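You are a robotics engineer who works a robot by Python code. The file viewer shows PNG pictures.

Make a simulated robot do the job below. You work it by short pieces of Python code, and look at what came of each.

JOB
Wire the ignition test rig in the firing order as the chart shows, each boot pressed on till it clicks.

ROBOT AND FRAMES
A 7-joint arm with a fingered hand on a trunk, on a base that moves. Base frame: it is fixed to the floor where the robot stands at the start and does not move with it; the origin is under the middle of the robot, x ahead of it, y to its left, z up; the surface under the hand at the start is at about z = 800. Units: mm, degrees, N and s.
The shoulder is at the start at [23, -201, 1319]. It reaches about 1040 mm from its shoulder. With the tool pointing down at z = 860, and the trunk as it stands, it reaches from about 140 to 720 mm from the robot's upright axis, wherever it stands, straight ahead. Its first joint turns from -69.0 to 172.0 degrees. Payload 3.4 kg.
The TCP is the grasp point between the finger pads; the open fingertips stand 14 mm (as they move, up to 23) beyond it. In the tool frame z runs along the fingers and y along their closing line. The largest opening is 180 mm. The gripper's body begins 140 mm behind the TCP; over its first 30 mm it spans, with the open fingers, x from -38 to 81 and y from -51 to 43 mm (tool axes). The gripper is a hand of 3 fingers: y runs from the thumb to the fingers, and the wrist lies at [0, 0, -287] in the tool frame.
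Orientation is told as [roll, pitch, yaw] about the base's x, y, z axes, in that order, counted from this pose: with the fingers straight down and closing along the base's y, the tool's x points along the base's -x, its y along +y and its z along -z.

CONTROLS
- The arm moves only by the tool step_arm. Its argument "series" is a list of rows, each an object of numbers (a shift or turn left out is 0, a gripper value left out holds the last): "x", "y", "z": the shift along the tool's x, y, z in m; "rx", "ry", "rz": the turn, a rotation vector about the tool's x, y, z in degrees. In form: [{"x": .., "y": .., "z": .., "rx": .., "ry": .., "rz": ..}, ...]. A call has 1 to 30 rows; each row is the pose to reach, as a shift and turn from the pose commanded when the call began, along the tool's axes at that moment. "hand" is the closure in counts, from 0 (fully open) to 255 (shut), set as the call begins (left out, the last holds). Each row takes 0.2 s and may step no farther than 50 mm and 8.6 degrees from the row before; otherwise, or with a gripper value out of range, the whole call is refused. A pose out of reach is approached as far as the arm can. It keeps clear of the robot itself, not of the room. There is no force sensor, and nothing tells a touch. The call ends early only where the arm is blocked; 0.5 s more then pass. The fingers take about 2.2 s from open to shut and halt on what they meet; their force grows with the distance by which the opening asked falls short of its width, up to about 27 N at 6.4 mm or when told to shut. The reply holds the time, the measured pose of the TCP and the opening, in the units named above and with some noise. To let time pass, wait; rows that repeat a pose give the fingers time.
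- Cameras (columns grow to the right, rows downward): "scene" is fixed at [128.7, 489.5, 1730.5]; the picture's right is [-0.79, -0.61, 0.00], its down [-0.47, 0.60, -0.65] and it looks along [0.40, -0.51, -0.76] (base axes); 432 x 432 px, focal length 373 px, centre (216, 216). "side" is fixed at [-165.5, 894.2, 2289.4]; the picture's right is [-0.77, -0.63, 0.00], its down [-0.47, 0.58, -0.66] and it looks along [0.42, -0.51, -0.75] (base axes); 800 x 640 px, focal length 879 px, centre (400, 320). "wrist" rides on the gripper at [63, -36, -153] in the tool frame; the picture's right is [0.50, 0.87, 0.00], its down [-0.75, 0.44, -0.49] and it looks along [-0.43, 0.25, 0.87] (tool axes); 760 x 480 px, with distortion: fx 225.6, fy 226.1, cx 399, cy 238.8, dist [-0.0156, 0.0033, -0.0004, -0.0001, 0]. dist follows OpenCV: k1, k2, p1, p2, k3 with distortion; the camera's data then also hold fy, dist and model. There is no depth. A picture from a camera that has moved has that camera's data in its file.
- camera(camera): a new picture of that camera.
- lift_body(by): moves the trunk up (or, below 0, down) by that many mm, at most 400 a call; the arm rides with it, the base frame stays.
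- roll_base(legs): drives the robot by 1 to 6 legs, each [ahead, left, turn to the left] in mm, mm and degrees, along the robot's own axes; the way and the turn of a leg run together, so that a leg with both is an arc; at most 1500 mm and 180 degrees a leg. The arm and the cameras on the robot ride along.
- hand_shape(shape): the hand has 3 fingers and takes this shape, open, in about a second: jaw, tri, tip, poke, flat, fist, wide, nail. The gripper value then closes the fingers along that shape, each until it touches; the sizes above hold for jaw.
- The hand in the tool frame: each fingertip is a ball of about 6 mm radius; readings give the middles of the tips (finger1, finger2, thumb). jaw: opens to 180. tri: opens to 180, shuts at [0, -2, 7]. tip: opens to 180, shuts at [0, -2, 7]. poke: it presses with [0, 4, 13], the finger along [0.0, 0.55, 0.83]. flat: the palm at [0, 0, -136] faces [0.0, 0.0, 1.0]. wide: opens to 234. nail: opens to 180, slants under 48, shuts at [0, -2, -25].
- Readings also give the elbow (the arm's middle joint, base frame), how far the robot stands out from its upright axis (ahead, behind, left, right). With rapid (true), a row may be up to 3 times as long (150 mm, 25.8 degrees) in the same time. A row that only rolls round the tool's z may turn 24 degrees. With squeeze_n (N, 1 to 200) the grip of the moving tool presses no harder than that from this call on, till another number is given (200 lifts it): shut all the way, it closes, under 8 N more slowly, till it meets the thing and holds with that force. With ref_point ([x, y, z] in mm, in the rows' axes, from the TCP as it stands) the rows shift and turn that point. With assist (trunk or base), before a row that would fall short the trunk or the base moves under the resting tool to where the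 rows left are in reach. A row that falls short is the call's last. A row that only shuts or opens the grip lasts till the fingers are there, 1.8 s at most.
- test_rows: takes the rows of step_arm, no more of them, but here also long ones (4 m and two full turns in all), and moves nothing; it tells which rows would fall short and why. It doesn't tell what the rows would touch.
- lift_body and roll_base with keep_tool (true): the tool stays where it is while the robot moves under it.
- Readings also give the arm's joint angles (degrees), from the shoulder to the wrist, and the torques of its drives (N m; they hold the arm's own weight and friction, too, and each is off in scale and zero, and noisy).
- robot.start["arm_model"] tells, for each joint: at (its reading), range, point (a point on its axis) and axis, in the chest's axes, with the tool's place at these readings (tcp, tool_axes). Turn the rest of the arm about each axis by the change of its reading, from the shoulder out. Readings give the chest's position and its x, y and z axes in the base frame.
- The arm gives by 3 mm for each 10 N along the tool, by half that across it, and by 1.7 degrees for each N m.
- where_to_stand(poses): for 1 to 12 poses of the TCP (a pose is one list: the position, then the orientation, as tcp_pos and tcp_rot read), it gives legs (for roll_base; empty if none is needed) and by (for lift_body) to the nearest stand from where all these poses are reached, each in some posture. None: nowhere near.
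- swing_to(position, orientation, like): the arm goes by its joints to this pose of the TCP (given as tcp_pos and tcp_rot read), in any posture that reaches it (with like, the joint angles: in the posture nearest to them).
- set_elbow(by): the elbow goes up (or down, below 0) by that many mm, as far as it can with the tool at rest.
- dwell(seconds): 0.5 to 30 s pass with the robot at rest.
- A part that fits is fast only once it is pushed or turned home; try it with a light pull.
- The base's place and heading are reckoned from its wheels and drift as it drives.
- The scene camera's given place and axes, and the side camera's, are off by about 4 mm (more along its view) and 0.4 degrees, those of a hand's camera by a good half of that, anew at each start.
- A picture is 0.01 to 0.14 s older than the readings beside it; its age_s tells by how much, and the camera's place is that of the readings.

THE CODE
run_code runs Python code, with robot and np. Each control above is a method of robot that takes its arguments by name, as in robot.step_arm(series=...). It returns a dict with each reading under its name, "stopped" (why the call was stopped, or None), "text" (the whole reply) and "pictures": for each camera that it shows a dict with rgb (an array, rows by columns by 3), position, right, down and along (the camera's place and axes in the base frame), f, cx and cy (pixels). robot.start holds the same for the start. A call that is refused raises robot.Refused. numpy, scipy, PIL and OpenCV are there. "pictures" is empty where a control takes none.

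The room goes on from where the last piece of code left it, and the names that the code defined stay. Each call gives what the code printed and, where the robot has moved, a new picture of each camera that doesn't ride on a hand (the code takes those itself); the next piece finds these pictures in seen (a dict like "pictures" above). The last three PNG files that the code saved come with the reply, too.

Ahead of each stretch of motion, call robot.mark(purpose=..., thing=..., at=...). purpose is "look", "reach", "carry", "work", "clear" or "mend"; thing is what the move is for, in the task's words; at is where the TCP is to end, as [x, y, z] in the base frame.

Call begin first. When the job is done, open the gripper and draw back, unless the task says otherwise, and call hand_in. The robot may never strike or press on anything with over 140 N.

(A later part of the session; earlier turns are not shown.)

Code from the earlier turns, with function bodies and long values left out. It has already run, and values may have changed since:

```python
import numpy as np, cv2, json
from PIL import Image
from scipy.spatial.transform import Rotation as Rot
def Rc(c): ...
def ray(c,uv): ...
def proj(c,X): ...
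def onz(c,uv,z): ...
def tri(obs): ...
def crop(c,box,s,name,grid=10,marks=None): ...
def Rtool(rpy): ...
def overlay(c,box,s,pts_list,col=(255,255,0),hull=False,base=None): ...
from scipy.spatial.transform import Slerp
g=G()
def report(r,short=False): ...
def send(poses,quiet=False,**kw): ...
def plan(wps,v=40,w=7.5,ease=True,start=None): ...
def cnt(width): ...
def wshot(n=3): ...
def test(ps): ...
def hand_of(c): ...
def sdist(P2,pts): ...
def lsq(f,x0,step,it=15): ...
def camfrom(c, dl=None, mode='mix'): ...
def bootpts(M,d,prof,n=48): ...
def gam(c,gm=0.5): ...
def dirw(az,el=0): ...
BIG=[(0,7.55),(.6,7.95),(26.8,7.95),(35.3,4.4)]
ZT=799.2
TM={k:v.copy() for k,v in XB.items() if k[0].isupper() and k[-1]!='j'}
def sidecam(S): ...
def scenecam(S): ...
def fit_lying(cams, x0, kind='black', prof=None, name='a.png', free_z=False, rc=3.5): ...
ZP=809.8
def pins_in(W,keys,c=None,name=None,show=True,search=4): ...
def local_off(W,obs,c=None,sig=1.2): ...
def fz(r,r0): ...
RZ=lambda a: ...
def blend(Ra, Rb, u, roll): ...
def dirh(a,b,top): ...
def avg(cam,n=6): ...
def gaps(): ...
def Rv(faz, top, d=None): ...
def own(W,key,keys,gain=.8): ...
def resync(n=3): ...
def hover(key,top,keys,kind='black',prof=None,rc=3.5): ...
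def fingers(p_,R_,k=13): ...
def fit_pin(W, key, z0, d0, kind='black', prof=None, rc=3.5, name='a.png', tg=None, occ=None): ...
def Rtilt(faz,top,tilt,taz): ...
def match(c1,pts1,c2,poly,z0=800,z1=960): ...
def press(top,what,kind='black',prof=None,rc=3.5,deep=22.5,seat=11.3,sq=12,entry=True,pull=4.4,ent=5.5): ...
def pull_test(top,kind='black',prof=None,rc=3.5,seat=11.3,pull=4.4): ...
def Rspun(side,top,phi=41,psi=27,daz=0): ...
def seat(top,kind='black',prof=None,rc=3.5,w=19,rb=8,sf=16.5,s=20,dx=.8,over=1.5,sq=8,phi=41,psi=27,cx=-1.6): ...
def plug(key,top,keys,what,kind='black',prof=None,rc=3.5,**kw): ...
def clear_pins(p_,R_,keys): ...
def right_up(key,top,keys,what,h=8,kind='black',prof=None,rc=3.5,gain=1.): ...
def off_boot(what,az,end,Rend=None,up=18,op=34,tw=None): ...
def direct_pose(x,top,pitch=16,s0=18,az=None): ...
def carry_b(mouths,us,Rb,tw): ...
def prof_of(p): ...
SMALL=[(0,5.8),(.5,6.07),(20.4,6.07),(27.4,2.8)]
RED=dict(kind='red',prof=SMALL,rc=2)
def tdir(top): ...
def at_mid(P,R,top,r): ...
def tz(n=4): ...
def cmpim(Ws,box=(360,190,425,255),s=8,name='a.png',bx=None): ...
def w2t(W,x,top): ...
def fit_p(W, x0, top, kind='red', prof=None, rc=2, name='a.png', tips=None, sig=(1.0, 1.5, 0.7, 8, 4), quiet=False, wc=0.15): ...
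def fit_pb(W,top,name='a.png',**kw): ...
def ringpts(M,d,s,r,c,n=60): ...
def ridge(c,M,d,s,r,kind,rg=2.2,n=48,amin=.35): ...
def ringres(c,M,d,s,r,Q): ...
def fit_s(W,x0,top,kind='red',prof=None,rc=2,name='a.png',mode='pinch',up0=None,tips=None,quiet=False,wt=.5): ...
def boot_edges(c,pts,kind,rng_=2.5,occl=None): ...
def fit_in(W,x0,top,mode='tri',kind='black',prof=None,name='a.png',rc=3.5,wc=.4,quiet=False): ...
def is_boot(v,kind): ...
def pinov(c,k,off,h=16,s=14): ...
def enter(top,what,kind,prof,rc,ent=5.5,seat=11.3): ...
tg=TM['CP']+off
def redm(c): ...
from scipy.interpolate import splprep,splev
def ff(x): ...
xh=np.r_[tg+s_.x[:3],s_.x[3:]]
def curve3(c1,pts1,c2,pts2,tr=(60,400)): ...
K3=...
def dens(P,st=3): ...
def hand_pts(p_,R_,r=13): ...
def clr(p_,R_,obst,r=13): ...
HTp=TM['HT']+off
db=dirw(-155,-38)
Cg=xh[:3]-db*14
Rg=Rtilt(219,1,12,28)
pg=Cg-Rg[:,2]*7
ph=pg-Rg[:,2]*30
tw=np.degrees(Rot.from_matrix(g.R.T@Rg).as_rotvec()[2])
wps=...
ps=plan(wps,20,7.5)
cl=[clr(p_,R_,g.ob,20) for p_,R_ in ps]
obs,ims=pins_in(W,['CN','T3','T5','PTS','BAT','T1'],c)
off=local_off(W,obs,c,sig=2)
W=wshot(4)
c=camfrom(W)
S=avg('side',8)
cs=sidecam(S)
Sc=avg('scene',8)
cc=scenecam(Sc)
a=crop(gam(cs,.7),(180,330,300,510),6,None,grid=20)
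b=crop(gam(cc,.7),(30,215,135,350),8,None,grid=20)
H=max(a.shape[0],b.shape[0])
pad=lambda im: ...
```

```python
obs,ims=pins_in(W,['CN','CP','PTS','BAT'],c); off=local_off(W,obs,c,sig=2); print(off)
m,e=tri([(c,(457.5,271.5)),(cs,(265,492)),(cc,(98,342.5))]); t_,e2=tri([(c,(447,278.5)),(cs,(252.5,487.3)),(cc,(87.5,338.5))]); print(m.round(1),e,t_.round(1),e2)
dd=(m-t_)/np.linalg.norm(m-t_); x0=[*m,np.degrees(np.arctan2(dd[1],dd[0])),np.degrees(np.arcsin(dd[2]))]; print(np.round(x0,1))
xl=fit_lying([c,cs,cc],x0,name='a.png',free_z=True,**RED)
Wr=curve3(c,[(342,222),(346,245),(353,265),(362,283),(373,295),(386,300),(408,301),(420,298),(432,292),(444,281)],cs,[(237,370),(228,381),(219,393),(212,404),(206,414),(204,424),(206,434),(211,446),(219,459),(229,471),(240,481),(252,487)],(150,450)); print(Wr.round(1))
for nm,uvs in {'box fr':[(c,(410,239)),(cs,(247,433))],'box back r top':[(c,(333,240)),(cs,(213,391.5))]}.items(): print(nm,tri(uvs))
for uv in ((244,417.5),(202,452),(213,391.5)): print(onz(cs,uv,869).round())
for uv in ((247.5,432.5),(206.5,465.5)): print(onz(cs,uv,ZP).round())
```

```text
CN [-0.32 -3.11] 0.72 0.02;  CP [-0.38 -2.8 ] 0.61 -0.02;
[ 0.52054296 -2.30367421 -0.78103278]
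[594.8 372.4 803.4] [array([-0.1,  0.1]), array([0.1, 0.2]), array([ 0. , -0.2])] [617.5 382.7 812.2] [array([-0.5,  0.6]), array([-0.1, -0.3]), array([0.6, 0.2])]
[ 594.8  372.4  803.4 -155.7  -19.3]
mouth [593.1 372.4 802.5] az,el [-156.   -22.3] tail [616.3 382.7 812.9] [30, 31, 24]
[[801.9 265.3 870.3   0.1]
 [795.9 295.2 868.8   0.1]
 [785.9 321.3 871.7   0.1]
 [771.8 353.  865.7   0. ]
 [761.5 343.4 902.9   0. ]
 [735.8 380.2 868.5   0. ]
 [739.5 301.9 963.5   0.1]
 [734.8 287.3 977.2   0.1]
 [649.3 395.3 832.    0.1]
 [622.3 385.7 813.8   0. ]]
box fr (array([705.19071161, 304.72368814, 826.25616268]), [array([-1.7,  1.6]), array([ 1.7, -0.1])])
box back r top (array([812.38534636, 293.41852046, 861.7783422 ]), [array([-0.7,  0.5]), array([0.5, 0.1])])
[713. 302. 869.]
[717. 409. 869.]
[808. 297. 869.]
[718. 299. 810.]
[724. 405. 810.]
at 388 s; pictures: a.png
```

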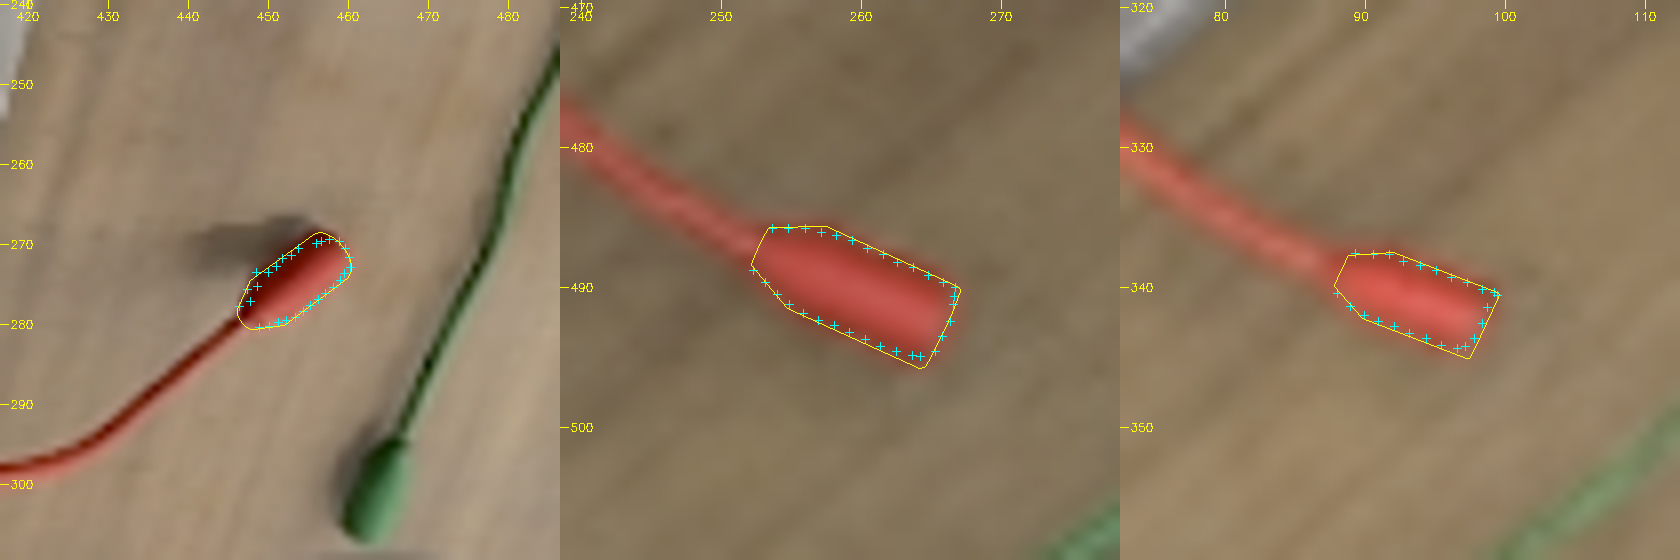

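```python
xl=np.array([594.5,372.5,804.8,-156,-21.])
pg,Rg=direct_pose(xl,1,pitch=25,s0=16); ph=pg-Rg[:,2]*30+[0,0,16]
box3=np.array([[x_,y_,860] for x_ in np.arange(720,812,6) for y_ in np.arange(299,408,6)])
g.ob['box']=(box3,3); g.ob['pins']=(np.vstack([dens([TM[k]-[0,0,20],TM[k]+[0,0,1]],2) for k in('PTS','BAT','CP','CN')]),4)
g.ob['wire']=(dens([(618,383,813),(649,395,832),(690,396,855),(730,383,868),(765,355,868),(790,315,870),(802,265,875),(790,235,900)]),2); g.ob['boot']=(dens([xl[:3],xl[:3]-dirw(-156,-21)*21],1),6.07)
tw=np.degrees(Rot.from_matrix(g.R.T@Rg).as_rotvec()[2])
wps=[(g.p+[-25,35,8],blend(g.R,Rg,.1,tw)),((665,345,925),blend(g.R,Rg,.6,tw)),(ph+[0,0,22],blend(g.R,Rg,.95,tw)),(ph,Rg)]
ps=plan(wps,34,7); cl=[clr(p_,R_,g.ob,18) for p_,R_ in ps]; print({k:min(c_[k] for c_ in cl) for k in cl[0]},len(ps)); print(pg.round(1),clr(pg+[0,0,1.5],Rg,g.ob,17))
r=test(ps+[(pg,Rg)])
if 'every row' in r['text']:
    robot.mark(purpose="reach",thing="red wire's other boot",at=list(pg.round()))
    send(ps,hand=cnt(23)); W=wshot(4); g.Wh=W; c=camfrom(W); S=avg('side',6); cs=sidecam(S)
    xl=fit_lying([c],xl,name='a.png',**RED); crop(gam(c,.7),(280,120,520,330),4,'b.png',grid=20)
```

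```text
{'K': (28.0, 't'), 'HT': (35.3, 't'), 'boot': (29.1, '2'), 'wire': (12.3, 't'), 'box': (8.7, 't'), 'pins': (36.2, '1')} 10
[612.6 380.6 815.6] {'K': (199.5, 'p'), 'HT': (182.8, 't'), 'boot': (3.9, 't'), 'wire': (3.7, 't'), 'box': (3.9, 't'), 'pins': (43.9, 'p')}
would fall short: row 5, 6, 7, 8, 9, 10, 11 (row 5: joint 4 at its end (1 is at the shoulder); short by 21.0 mm and 3.0 degrees; the last pose is in reach with the trunk moved by -150.0 mm; with assist the robot looks for a place from which the rows are in reach)
fingertips at the last pose, as now bent (base frame): [[595.0, 372.0, 826.0], [608.0, 398.0, 803.0], [623.0, 365.0, 804.0]]
at 388 s; pictures: scene, side
```

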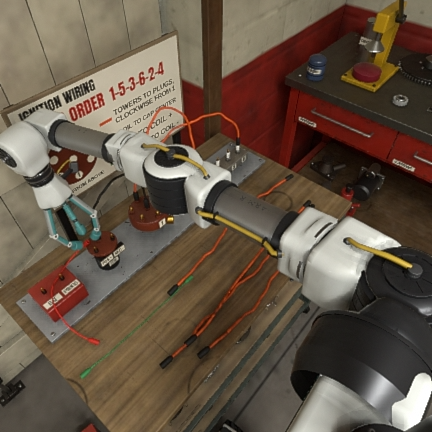

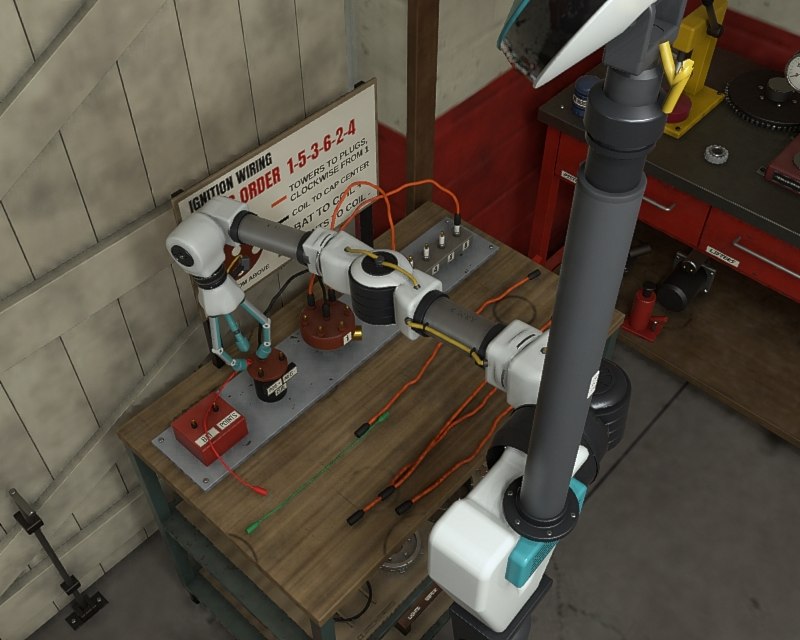

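```python
print(robot.start['arm_model']); 
def pose6(p_,R_):
    E=Rot.from_matrix(R_@Rtool([0,0,0]).T).as_euler('xyz',degrees=True); return [*map(float,p_),*map(float,E)]
print(pose6(g.p,g.R),g.last['tcp_rot'])
for pit in (25,32):
    pg,Rg=direct_pose(xl,1,pitch=pit,s0=16); ph=pg-Rg[:,2]*30+[0,0,16]
    print(pit,(pg-Rg[:,2]*287).round(),robot.where_to_stand(poses=[pose6(pg,Rg),pose6(ph,Rg)])['text'])
print(g.last['chest axes'],g.last['chest position'],robot.start['stands out'])
```

```text
{'at': [-27.27, 132.36, 24.4, 122.3, -62.02, 63.43, 134.92], 'range': [[-66.0, 170.0], [-23.0, 147.0], [-147.0, 147.0], [2.0, 144.0], [-164.0, 164.0], [-115.0, 115.0], [-172.0, 172.0]], 'point': [[17.3, -119.9, 1.1], [17.3, -194.8, 1.5], [52.8, -279.8, 71.1], [166.1, -469.2, 228.8], [263.3, -413.0, 192.1], [370.6, -214.3, 83.8], [371.3, -214.8, 28.8]], 'axis': [[0.0, -1.0, 0.0046], [-0.8898, 0.0022, 0.4563], [0.3074, -0.7361, 0.603], [-0.0605, 0.6173, 0.7844], [0.6384, 0.628, -0.445], [-0.706, 0.7081, -0.0135], [0.0113, -0.0077, -0.9999]], 'slides': [False, False, False, False, False, False, False], 'tcp': [373.9, -216.6, -203.4], 'tool_axes': [[-0.9999, 0.0001, -0.0113], [0.0002, 1.0, -0.0077], [0.0113, -0.0077, -0.9999]]}
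[762.6118316372916, 224.24088704939513, 965.8906693128055, 7.9763056751640145, 8.994593864699825, 69.86793517808265] [8.0, 8.9, 70.0]
25 [ 795.  462. 1022.] legs: [[0.0, 150.0, 0.0]]
by: -400.0
32 [ 770.  451. 1045.] legs: [[0.0, 75.0, 0.0]]
by: -400.0
[[0.9998, -0.0138, -0.0119], [0.0139, 0.9999, 0.0029], [0.0119, -0.003, 0.9999]] [71.2, 380.4, 1322.9] [484.0, 256.0, 239.0, 570.0]
at 388 s; pictures: scene, side
```

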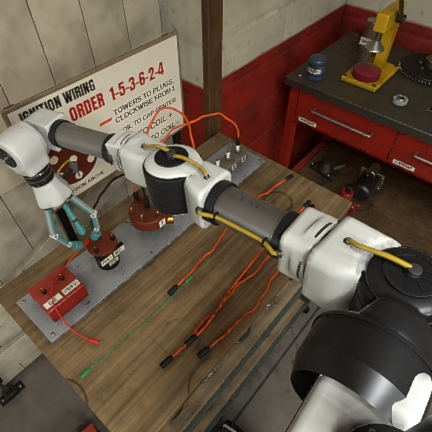

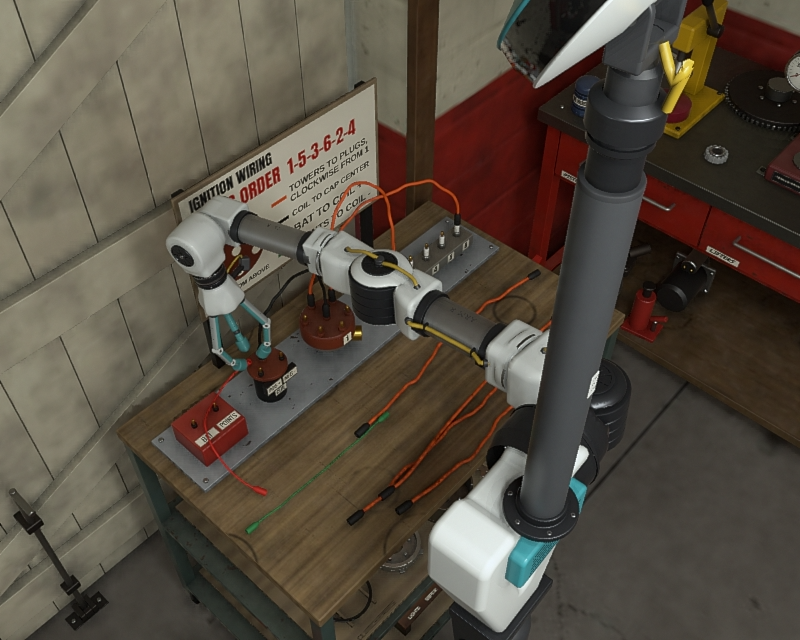

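```python
W=wshot(4); c=camfrom(W)
foot=lambda y0:np.array([[67+a,y0+b,0] for a,b in [(x_,s_*260) for x_ in np.linspace(-270,250,25) for s_ in(-1,1)]+[(s_*260-10,y_) for y_ in np.linspace(-260,260,25) for s_ in(-1,1)]])
im=crop(gam(c,.7),(0,0,760,480),2,None,grid=50)
for y0,col in ((385,(0,255,255)),(585,(255,255,0))):
    P=foot(y0); P=P[((P-c['position'])@np.array(c['along']))>200]; im=overlay(c,(0,0,760,480),2,[P],col=col,base=im)
Image.fromarray(im).save('a.png')
for uv in ((471,321),(485,349)): print(onz(c,uv,0).round(),onz(c,uv,80).round())
```

```text
[-160. 1321.    0.] [ -91. 1239.   80.]
[-390. 1641.    0.] [-305. 1536.   80.]
at 388 s; pictures: a.png
```

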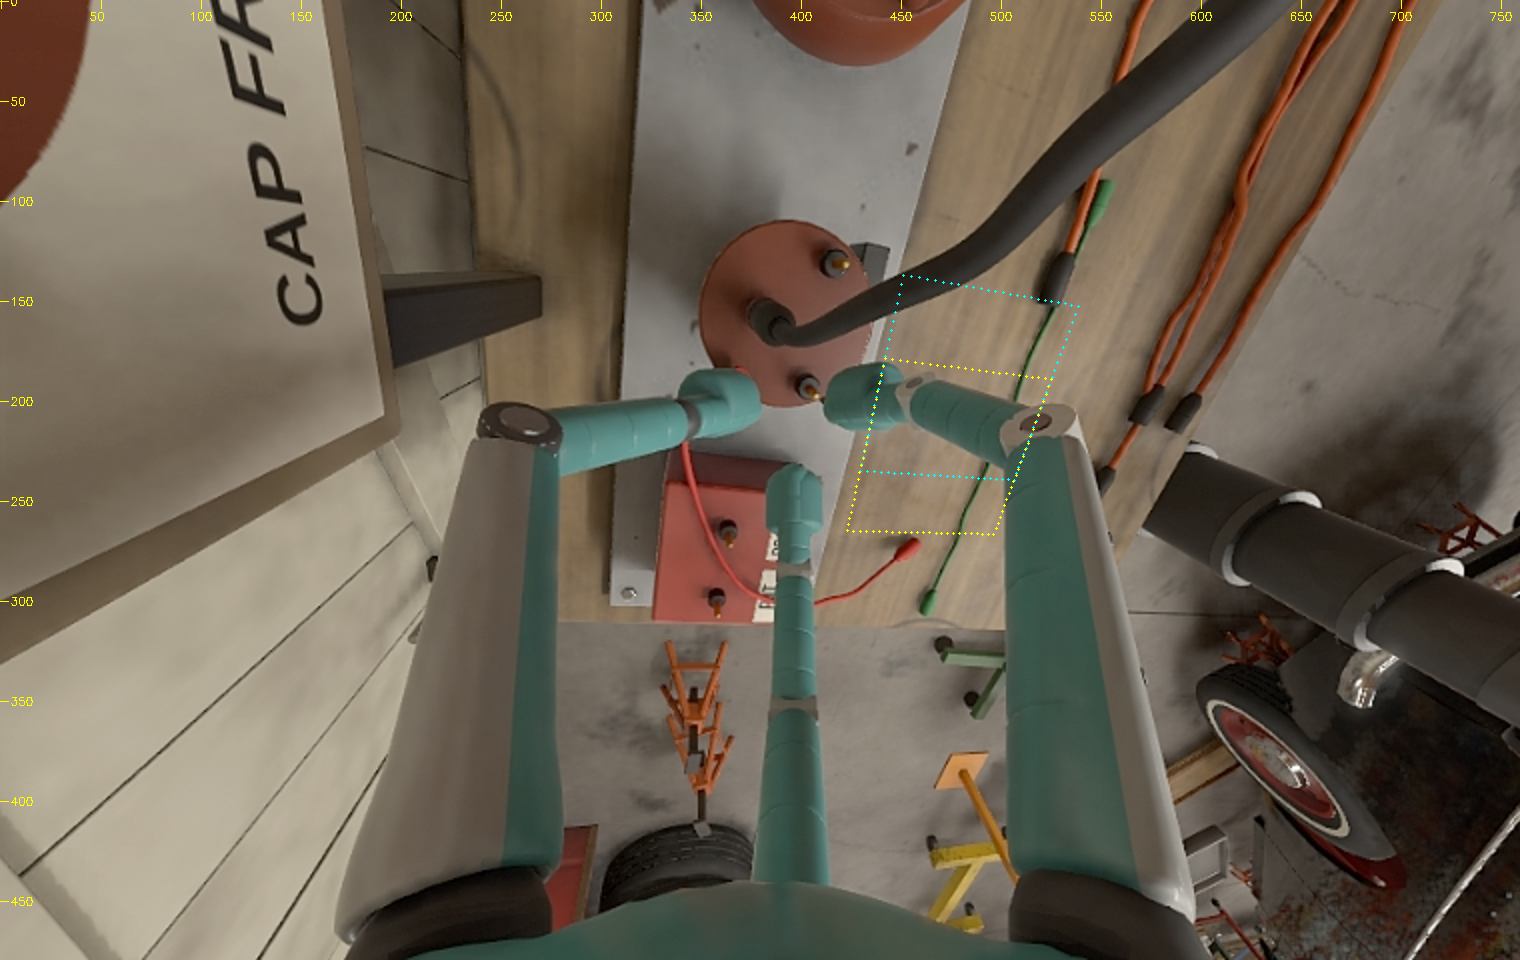

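```python
cands={}
for k,v in list(globals().items())+[('g.'+k,v) for k,v in vars(g).items()]+[('start',robot.start['pictures'].get('wrist'))]:
    if isinstance(v,dict) and 'rgb' in v and v['rgb'].shape[:2]==(480,760) and 'position' in v and 'along' in v:
        P=np.array([[x_,y_,0] for x_ in (-200,50,310) for y_ in (650,760,870)],float); o=np.array(v['position'],float)
        if np.linalg.norm(o)<400: continue
        Q=(P-o)@Rc(v); ok=Q[:,2]>100; uv=Q[:,:2]/np.maximum(Q[:,2:],1)*225+[399,239]; ok&=(uv[:,0]>0)&(uv[:,0]<760)&(uv[:,1]>0)&(uv[:,1]<480)
        X=o+(P-o)*((o[2]-800)/o[2]); ok&=(X[:,0]<330)|(X[:,1]>490)
        if ok.sum()>=3: cands[k]=(int(ok.sum()),v); print(k,ok.sum(),o.round())
best=sorted(cands.items(),key=lambda kv:-kv[1][0])[:2]; ims=[]
for k,(n_,v) in best:
    P=foot(585); P=P[((P-v['position'])@np.array(v['along']))>200]; ims.append(overlay(v,(0,0,760,480),1,[P],base=crop(gam(v,.7),(0,0,760,480),1,None,grid=0)))
if ims: Image.fromarray(np.vstack(ims)).resize((1520,960*len(ims))).save('a.png')
```

```text
w 9 [ 316. -262. 1262.]
W0 9 [ 316. -262. 1262.]
F0 9 [ 316. -261. 1262.]
start 9 [ 316. -262. 1262.]
at 388 s; pictures: a.png
```

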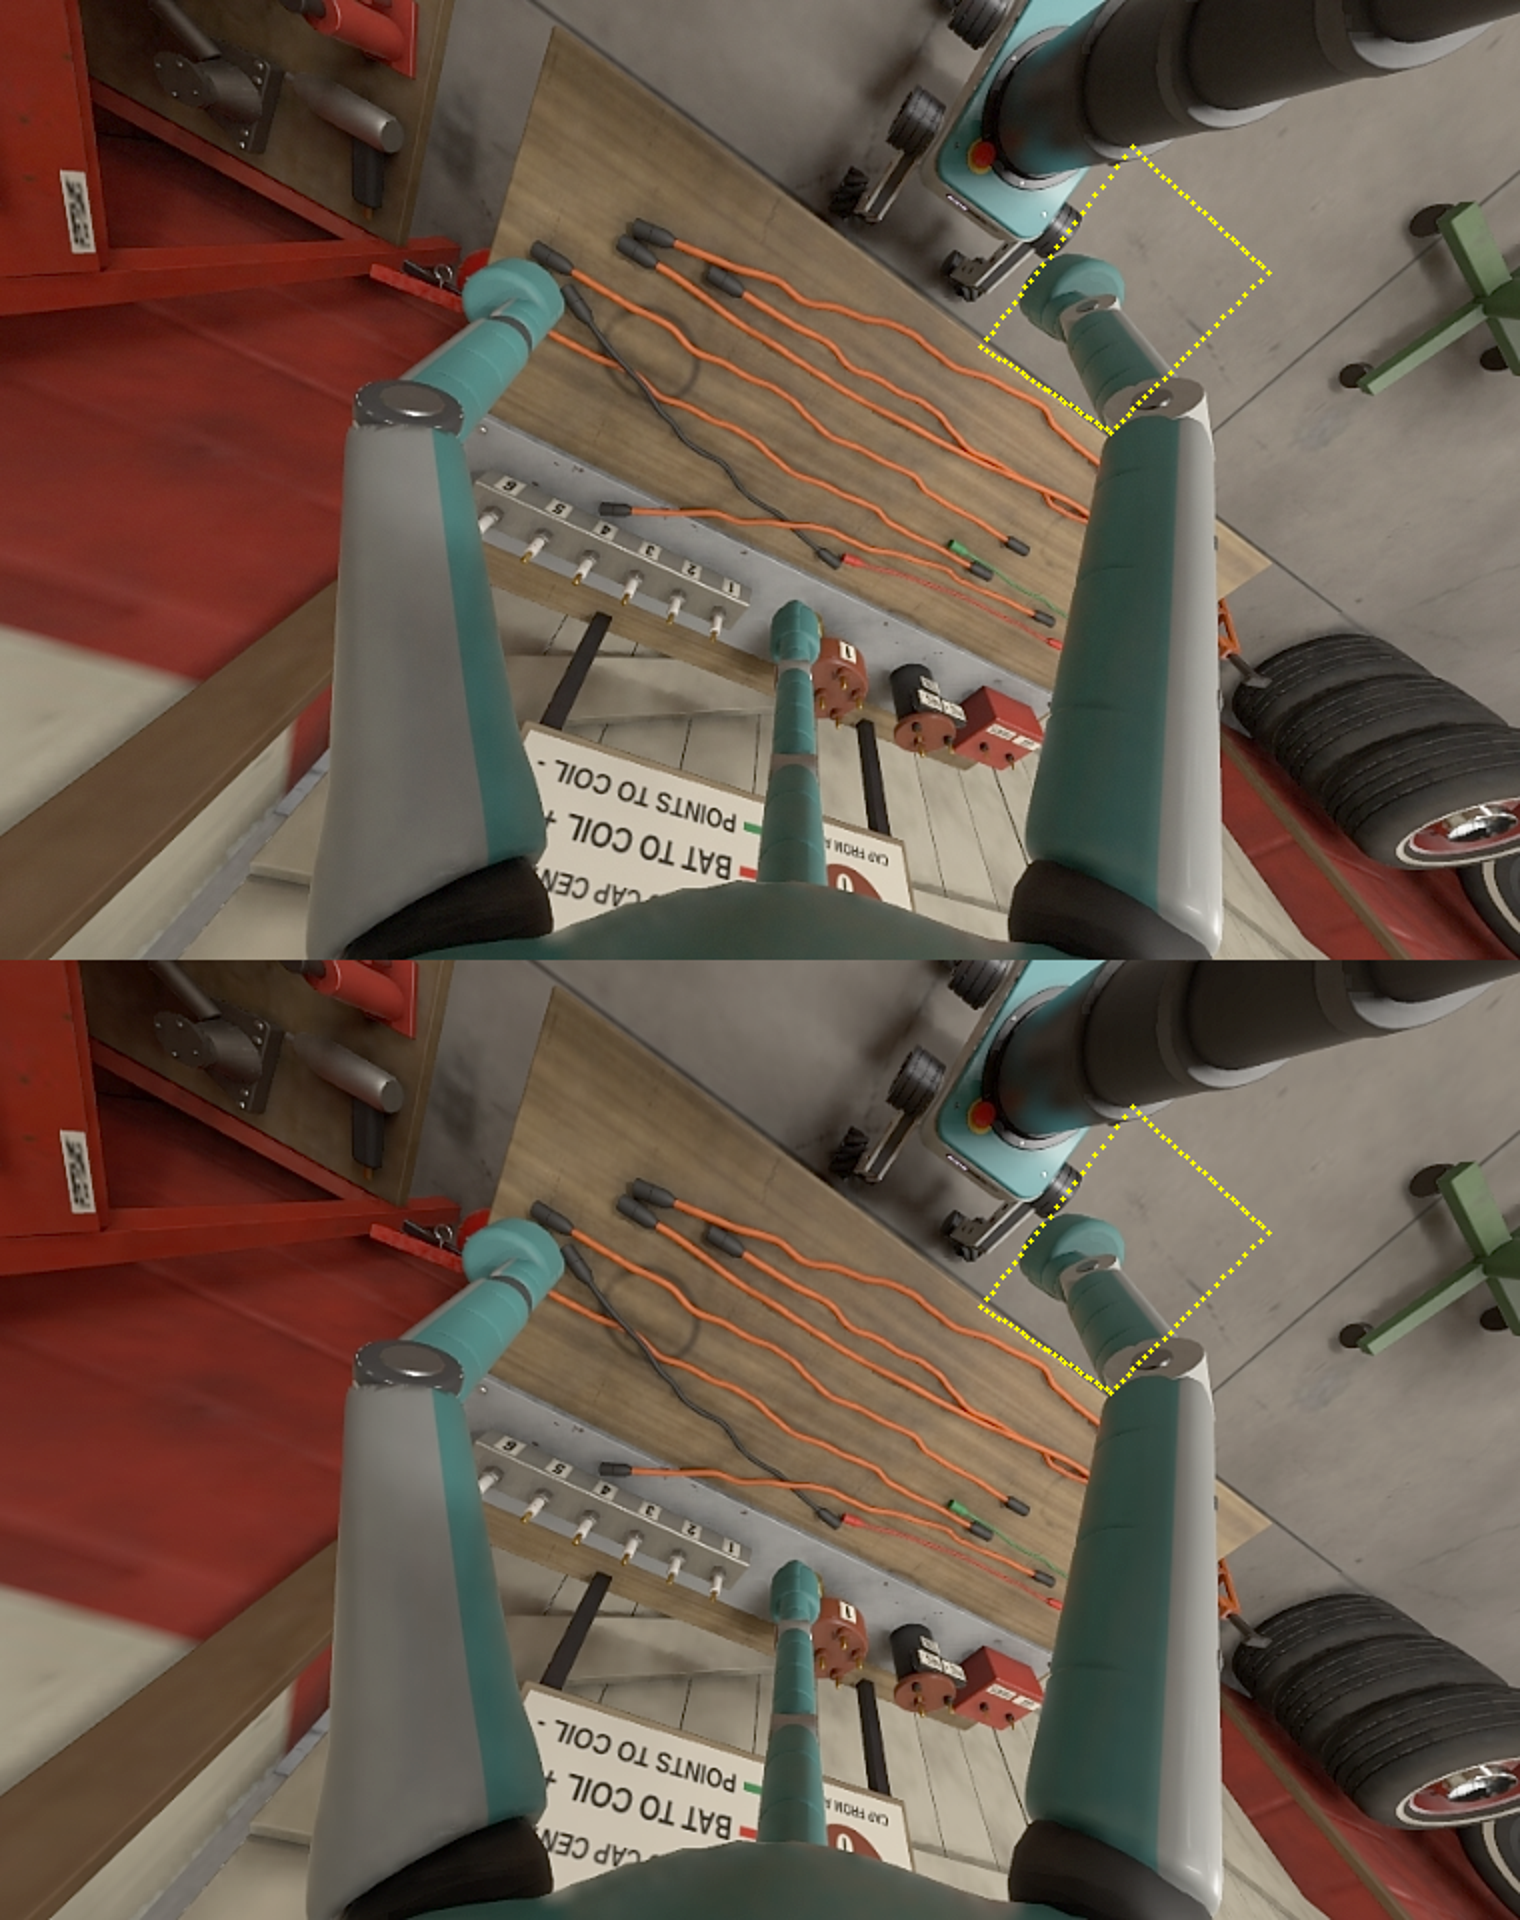

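```python
def roll(leg,keep=False):
    b0_=np.array(g.last['robot x, y, heading'],float)
    r=robot.roll_base(legs=[list(map(float,leg))],keep_tool=keep); g.last=r; b1=np.array(r['robot x, y, heading'],float)
    if not keep:
        Q=RZ(b1[2]-b0_[2]); g.p=np.r_[b1[:2],0]+Q@(g.p-np.r_[b0_[:2],0]); g.R=Q@g.R
    print(r['stopped'],b1); report(r)
pg,Rg=direct_pose(xl,1,pitch=31,s0=16)
robot.mark(purpose="reach",thing="red wire's other boot",at=list(pg.round()))
roll([4,210,0])
W=wshot(4); c=camfrom(W); print((W['tp']-W['cp']).round(1),(hand_of(W)[0]-W['cp']).round(1)); obs,ims=pins_in(W,['CN','CP','PTS','BAT'],c,search=7); off=local_off(W,obs,c,sig=4); print(off)
im=crop(gam(c,.7),(250,20,560,300),3,'a.png',grid=20,marks=proj(c,[TM[k]+off for k in ('CN','CP','PTS','BAT')]+[xl[:3]]))
```

```text
None [ 72.  595.6  -1. ]
t 389.7 pos [770.1 434.  966.3] err [2.7 0.4 0.4] rot [ 0.1 -0.   0.2] w 28.3 stop None
  q [85.1, 7.2, -88.6, 17.8, -96.2, 96.2, 30.5] tau [33.74, -1.13, 4.62, 1.52, 0.95, -0.05, 0.09] elbow [474.4, 371.8, 1287.2] tips [[18.3, 9.8, 6.8], [-18.4, 10.1, 8.3], [-1.0, -21.2, 6.7]] chest [78.4, 589.8, 1322.9]
[2.7 0.4 0.4] [1.8 1.9 2.1]
  PTS [ 1.96 -6.11] 0.65 0.04;
[-0.92694241 -4.25960973  0.91273003]
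at 390 s; pictures: scene, side, a.png
```

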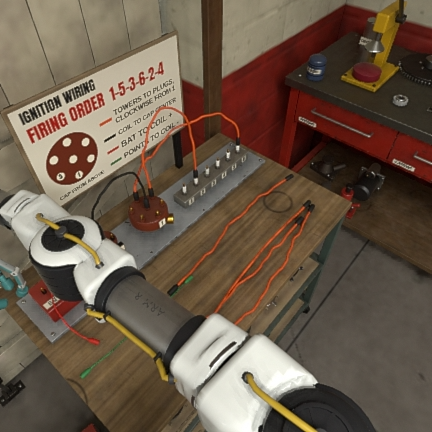

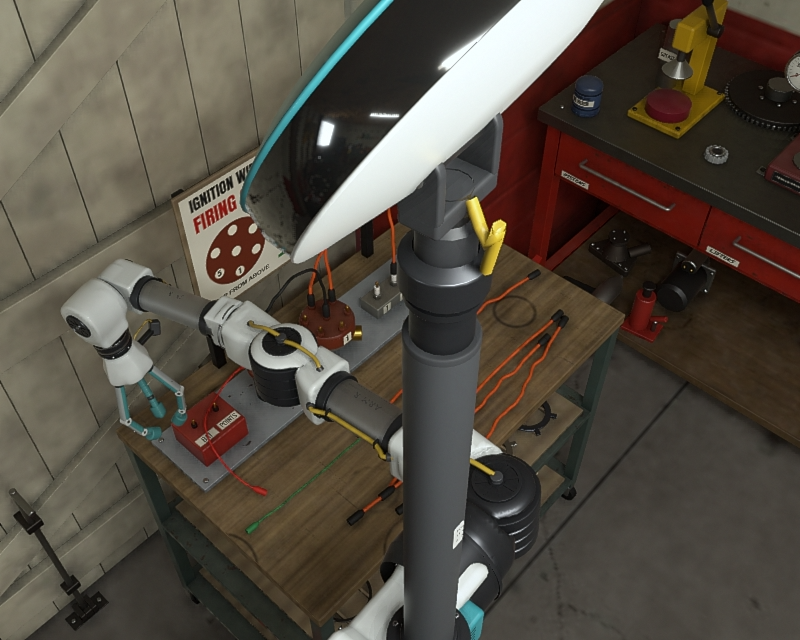

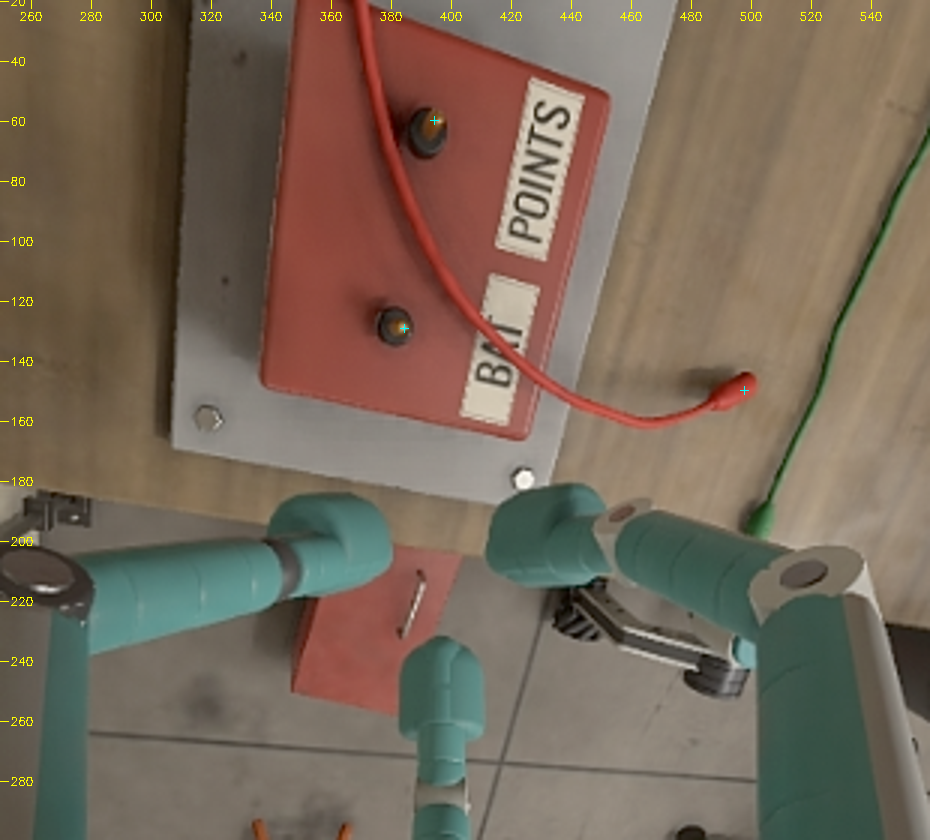

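```python
g.p=g.p+[2.2,.7,0]; W['cp']=g.p.copy(); c=camfrom(W)
xl=fit_lying([c],[594,370,804.8,-156,-21.],name=None,**RED); xl[4]=-21; xl[2]=804.8
pg,Rg=direct_pose(xl,1,pitch=31,s0=15.5); ph=pg-Rg[:,2]*22+[0,0,14]
dl_=np.array([0,-3,0]); ob={k:(v[0]+dl_,v[1]) for k,v in g.ob.items() if k in('box','pins','wire','boot')}
tw=np.degrees(Rot.from_matrix(g.R.T@Rg).as_rotvec()[2])
wps=[((690,412,945),blend(g.R,Rg,.3,tw)),((640,392,890),blend(g.R,Rg,.75,tw)),(ph,Rg)]
ps=plan(wps,34,7); cl=[clr(p_,R_,ob,18) for p_,R_ in ps]; print({k:min(c_[k] for c_ in cl) for k in cl[0]},len(ps)); print(pg.round(1),clr(pg+[0,0,1.5],Rg,ob,17))
r=test(ps+[(pg,Rg)])
if 'every row' in r['text']:
    send(ps,hand=cnt(23)); W=wshot(4); g.Wh=W; c=camfrom(W); S=avg('side',6); cs=sidecam(S)
    xl=fit_lying([c],xl,name='a.png',**RED); crop(gam(c,.7),(280,120,520,330),4,'b.png',grid=20)
```

```text
mouth [593.9 369.7 805.1] az,el [-148.3   -0.3] tail [617.2 384.2 805.2] [41]
{'boot': (19.6, 't'), 'wire': (8.4, 't'), 'box': (16.1, 't'), 'pins': (53.8, 't')} 9
[609.8 379.6 815.9] {'boot': (1.0, 't'), 'wire': (3.5, 't'), 'box': (13.0, 't'), 'pins': (62.2, 't')}
every row is in reach
fingertips at the last pose, as now bent (base frame): [[593.0, 367.0, 824.0], [604.0, 395.0, 804.0], [624.0, 365.0, 804.0]]
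t 392.8 pos [622.  385.9 846.7] err [ 0.6 -0.8 -0.5] rot [ 0. -0. -0.] w 22.3 stop None
  q [73.3, 8.2, -97.2, 23.6, -98.8, 107.0, 43.9] tau [30.74, -1.43, 4.86, 1.25, 0.79, 0.21, 0.07] elbow [454.3, 360.7, 1205.1] tips [[16.0, 9.3, 6.8], [-14.9, 8.4, 7.4], [-0.4, -18.7, 8.0]] chest [78.4, 588.7, 1322.0]
mouth [593.2 368.3 805.3] az,el [-147.6   -0.4] tail [616.3 383.  805.5] [37]
at 393 s; pictures: scene, side, a.png, b.png
```

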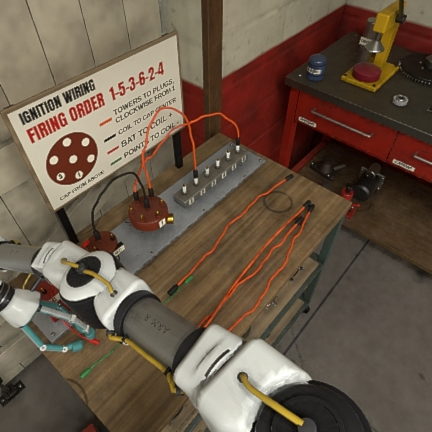

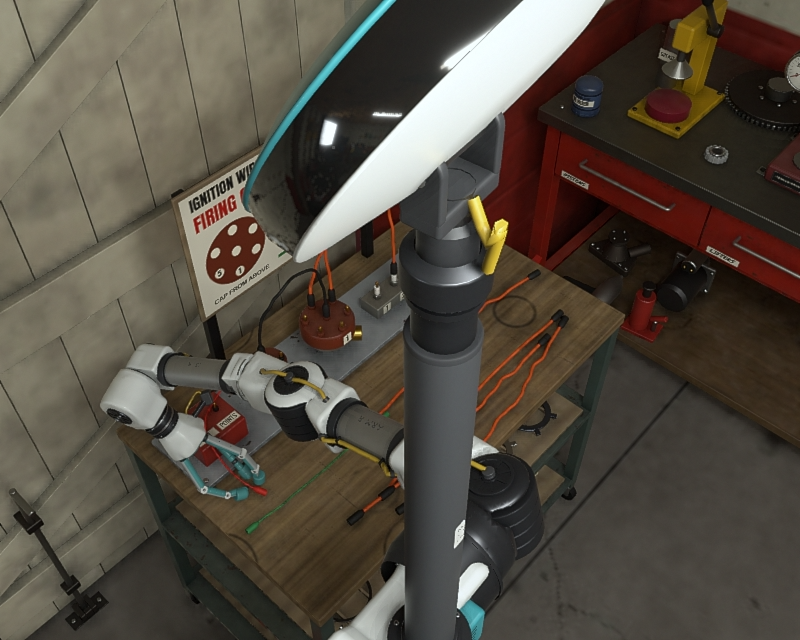

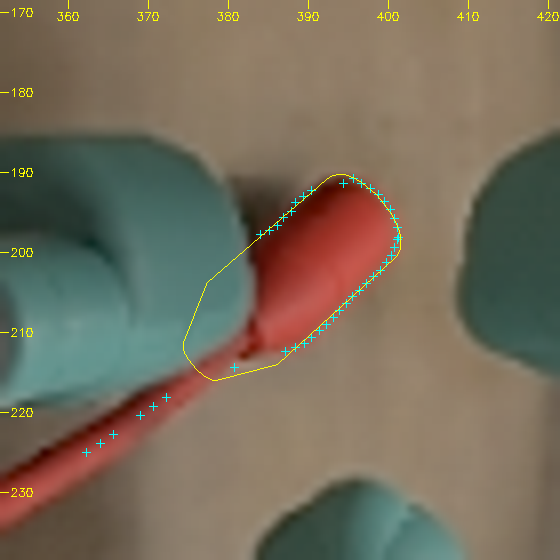

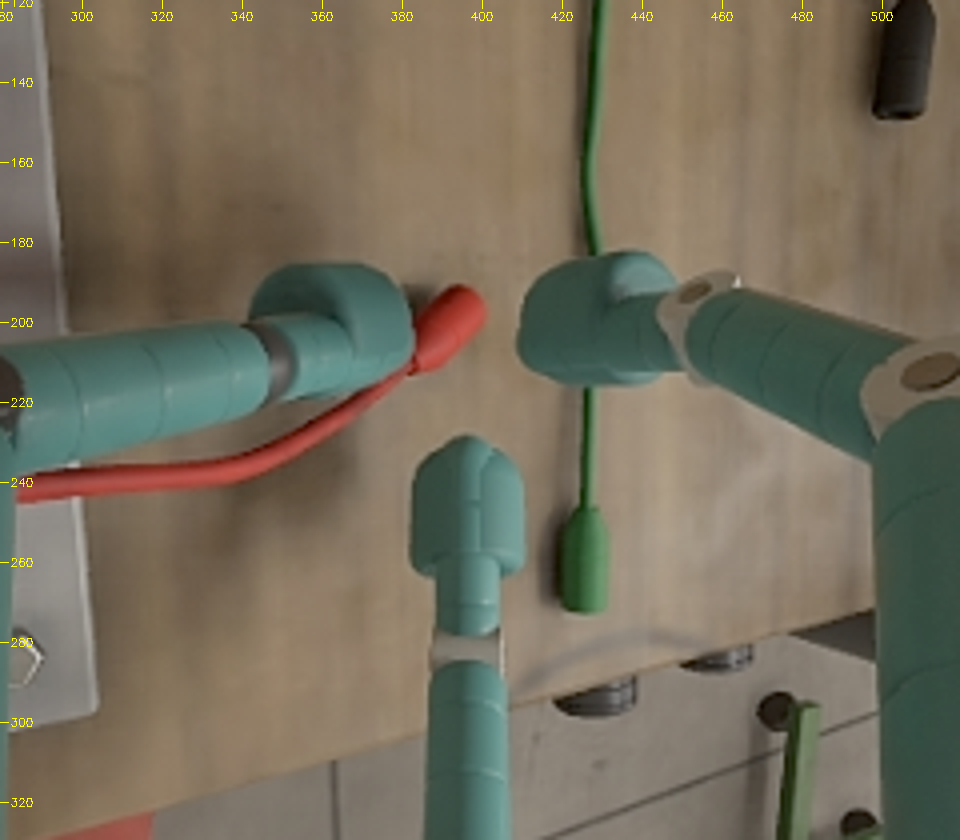

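```python
def shiftcam(c,o): q=dict(c); q['position']=np.array(c['position'])+o; return q
def fit_stand(cams,x0,kind='black',prof=None,rc=3.5,name='a.png',zs=None,wz=.6):
    prof=prof or BIG; L=prof[-1][0]; R_=prof[1][1]; x=np.array(x0,float); zs=ZT if zs is None else zs; small=kind in('red','green')
    rob=lambda r,k:np.sign(r)*np.sqrt(np.log1p((r/k)**2))*k
    for rg in(3.5,2.2,1.5):
        ED=[];QQ=[]
        for c in cams:
            M,d=x[:3],dirw(x[3],x[4]); a=proj(c,M-d*L); b=proj(c,M-d*(L+15)); u=(b-a)/np.linalg.norm(b-a); k=c['f']/np.linalg.norm(M-c['position'])
            ED.append(boot_edges(c,bootpts(M,d,prof),kind,rg if k>.8 else max(rg*.6,1.2),lambda e,t:(t and kind!='green') or ((e-a)@u>-1.5*k and abs((e-a)@[u[1],-u[0]])<(rc+1)*k)).reshape(-1,2))
            QQ.append((ridge(c,M,d,14.9,6.07,kind,min(rg,2.2)),ridge(c,M,d,27.5,2.3,kind,min(rg,1.6),n=24,amin=.6)) if small and k>1 else (np.zeros((0,2)),)*2)
        def f(x):
            M,d=x[:3],dirw(x[3],x[4]); out=[[(x[2]-zs-R_*np.cos(np.radians(x[4])))*wz,(x[4]-x0[4])*.02]]
            for c,E_,Q in zip(cams,ED,QQ):
                r=sdist(proj(c,bootpts(M,d,prof,32)),E_) if len(E_) else np.zeros(0); w_=1 if c is cams[0] else .4
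                if c is not cams[0] and len(E_)>6:
                    N=E_-E_.mean(0); N/=np.linalg.norm(N,axis=1)[:,None]; r=r-N@np.linalg.solve(N.T@N+np.eye(2)*.6,N.T@r)
                out+= [rob(r,.4)*w_,rob(ringres(c,M,d,14.9,6.07,Q[0]),.4)*.5*w_,rob(ringres(c,M,d,27.5,2.3,Q[1]),.4)*.5*w_]
            return np.concatenate(out)
        x,r_=lsq(f,x,np.array([.1,.1,.1,.3,.3]),8)
    ims=[]; M,d=x[:3],dirw(x[3],x[4])
    for c,E_,Q in zip(cams,ED,QQ):
        q=proj(c,M-d*L/2); h,s=(28,10) if 'dist' in c else (20,14); box=[int(q[0])-h,int(q[1])-h,int(q[0])+h,int(q[1])+h]; mk=np.vstack([E_,*Q])
        ims.append(overlay(c,box,s,[bootpts(M,d,prof)],hull=True,base=crop(gam(c,.7),box,s,None,marks=mk if len(mk) else None)))
    if name: Image.fromarray(np.hstack(ims)).save(name)
    print('mouth',x[:3].round(1),'az,el',x[3:].round(1),'tail',(M-d*L).round(1),[len(e) for e in ED]); return x
W=wshot(6); c=camfrom(W)
xa=fit_stand([c],[593.5,369,804.8,-156,-21],name=None,**RED)
xl=fit_stand([c,shiftcam(cs,[-1,-4,0])],[593.5,369,804.8,-156,-21],**RED); print((W['tp']-W['cp']).round(1))
```

```text
mouth [594.5 369.3 804.5] az,el [-155.9  -25.3] tail [617.1 379.5 816.2] [39]
mouth [594.2 369.3 804.3] az,el [-155.8  -25. ] tail [616.9 379.5 815.8] [39, 27]
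[ 0.6 -0.8 -0.5]
at 393 s; pictures: a.png
```

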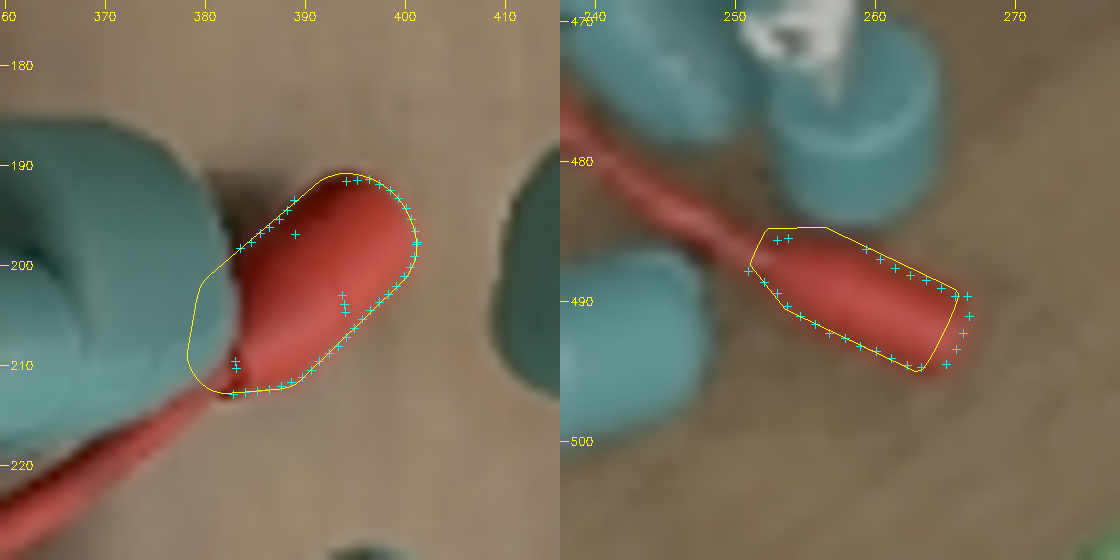

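```python
xl=np.array([594.3,369.3,804.6,-155.8,-24.]); pg,Rg=direct_pose(xl,1,pitch=26,s0=15,az=-154.5); Sf=Slerp([0,1],Rot.from_matrix([g.R,Rg])); d0=g.p-pg-[0,0,1.2]
ps=[(pg+[0,0,1.2]+d0*[a**1.3,a**1.3,a],Sf(1-a*a).as_matrix()) for a in (.75,.45,.2,.06,0)]
r=test(ps); r0=g.last
send(ps,quiet=True); print(fz(g.last,r0).round(1)); W=wshot(3); g.Wg=W; c=camfrom(W); print((W['tp']-W['cp']).round(1))
xg=fit_stand([c],xl,**RED); b=w2t(W,xg,1); M_,d_=b[:3],dirh(b[3],b[4],1); print('in tool',b.round(1),'axis at tips',(M_+d_*(7-M_[2])/d_[2]).round(1),'s',((M_[2]-7)/d_[2]).round(1),g.last['fingertips'])
```

```text
every row is in reach
fingertips at the last pose, as now bent (base frame): [[595.0, 368.0, 824.0], [607.0, 390.0, 807.0], [620.0, 362.0, 806.0]]
[ 1.8 -0.8  5.4]
[ 2.8 -1.7  1.3]
mouth [594.3 368.7 804.7] az,el [-155.   -25.7] tail [616.6 379.2 816.6] [49]
in tool [ 5.   4.3 22.6 24.6  0.6] axis at tips [-1.1  0.6  7. ] s 17.1 [[16.0, 9.3, 6.8], [-14.9, 8.4, 7.4], [-0.8, -17.0, 6.9]]
at 394 s; pictures: scene, side, a.png
```

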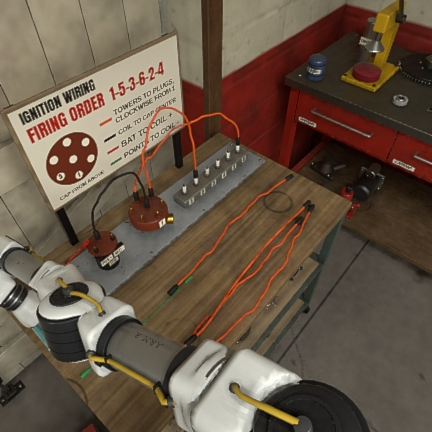

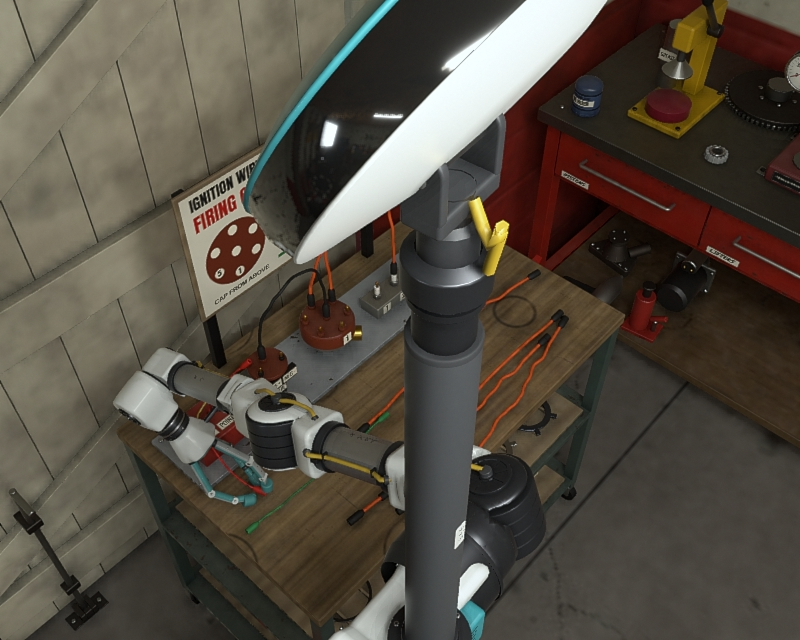

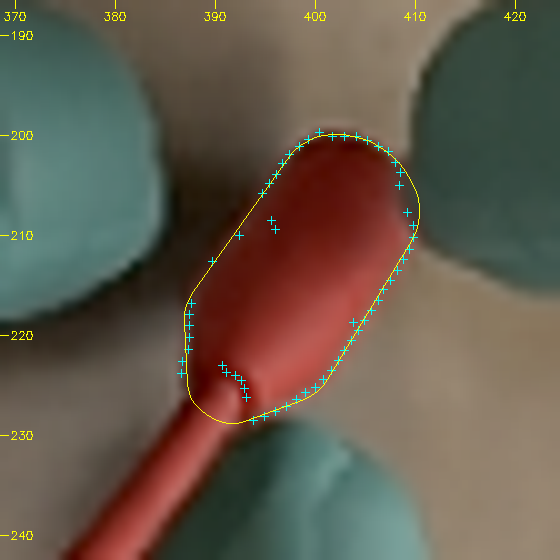

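```python
p0=g.p+[.6,-.8,0]
send([(p0+[0,0,.6],Rg),(p0+[0,0,.2],Rg),(p0-[0,0,.4],Rg),(p0-[0,0,.4],Rg)],hand=255,squeeze_n=8,quiet=True); print(g.last['fingertips'],g.last['gripper_width'])
robot.mark(purpose="carry",thing="red wire's boot to BAT",at=[760,380,935])
send([(p0+[-.1*z,-.1*z,z],Rg) for z in (3,10,22,36)],quiet=True)
W=wshot(4); g.W1=W; g.mode='tri'; im=fit_s(W,np.r_[b[:3]-[0,0,1],b[3:]],1,mode='tri'); print(gaps(),g.last['fingertips'],g.last['gripper_width'])
```

```text
[[10.2, 4.4, 7.0], [-9.3, 5.0, 7.1], [-0.1, -9.9, 6.6]] 10.9
M [ 3.8   2.36 23.16] p,y [17.6 -0.4] sd [0.3 0.1 0.6 0.7 0.5] n 26 2 5 rms 0.25 s [13.9 18.4 19.6] dist [ 9.6  9.9 10.4] up [ 9.6 -4.7 -4. ]
[120. 129. 110.] [[8.2, 4.6, 7.0], [-9.3, 5.0, 7.1], [0.1, -10.7, 5.6]] 11.9
at 398 s; pictures: scene, side, a.png
```

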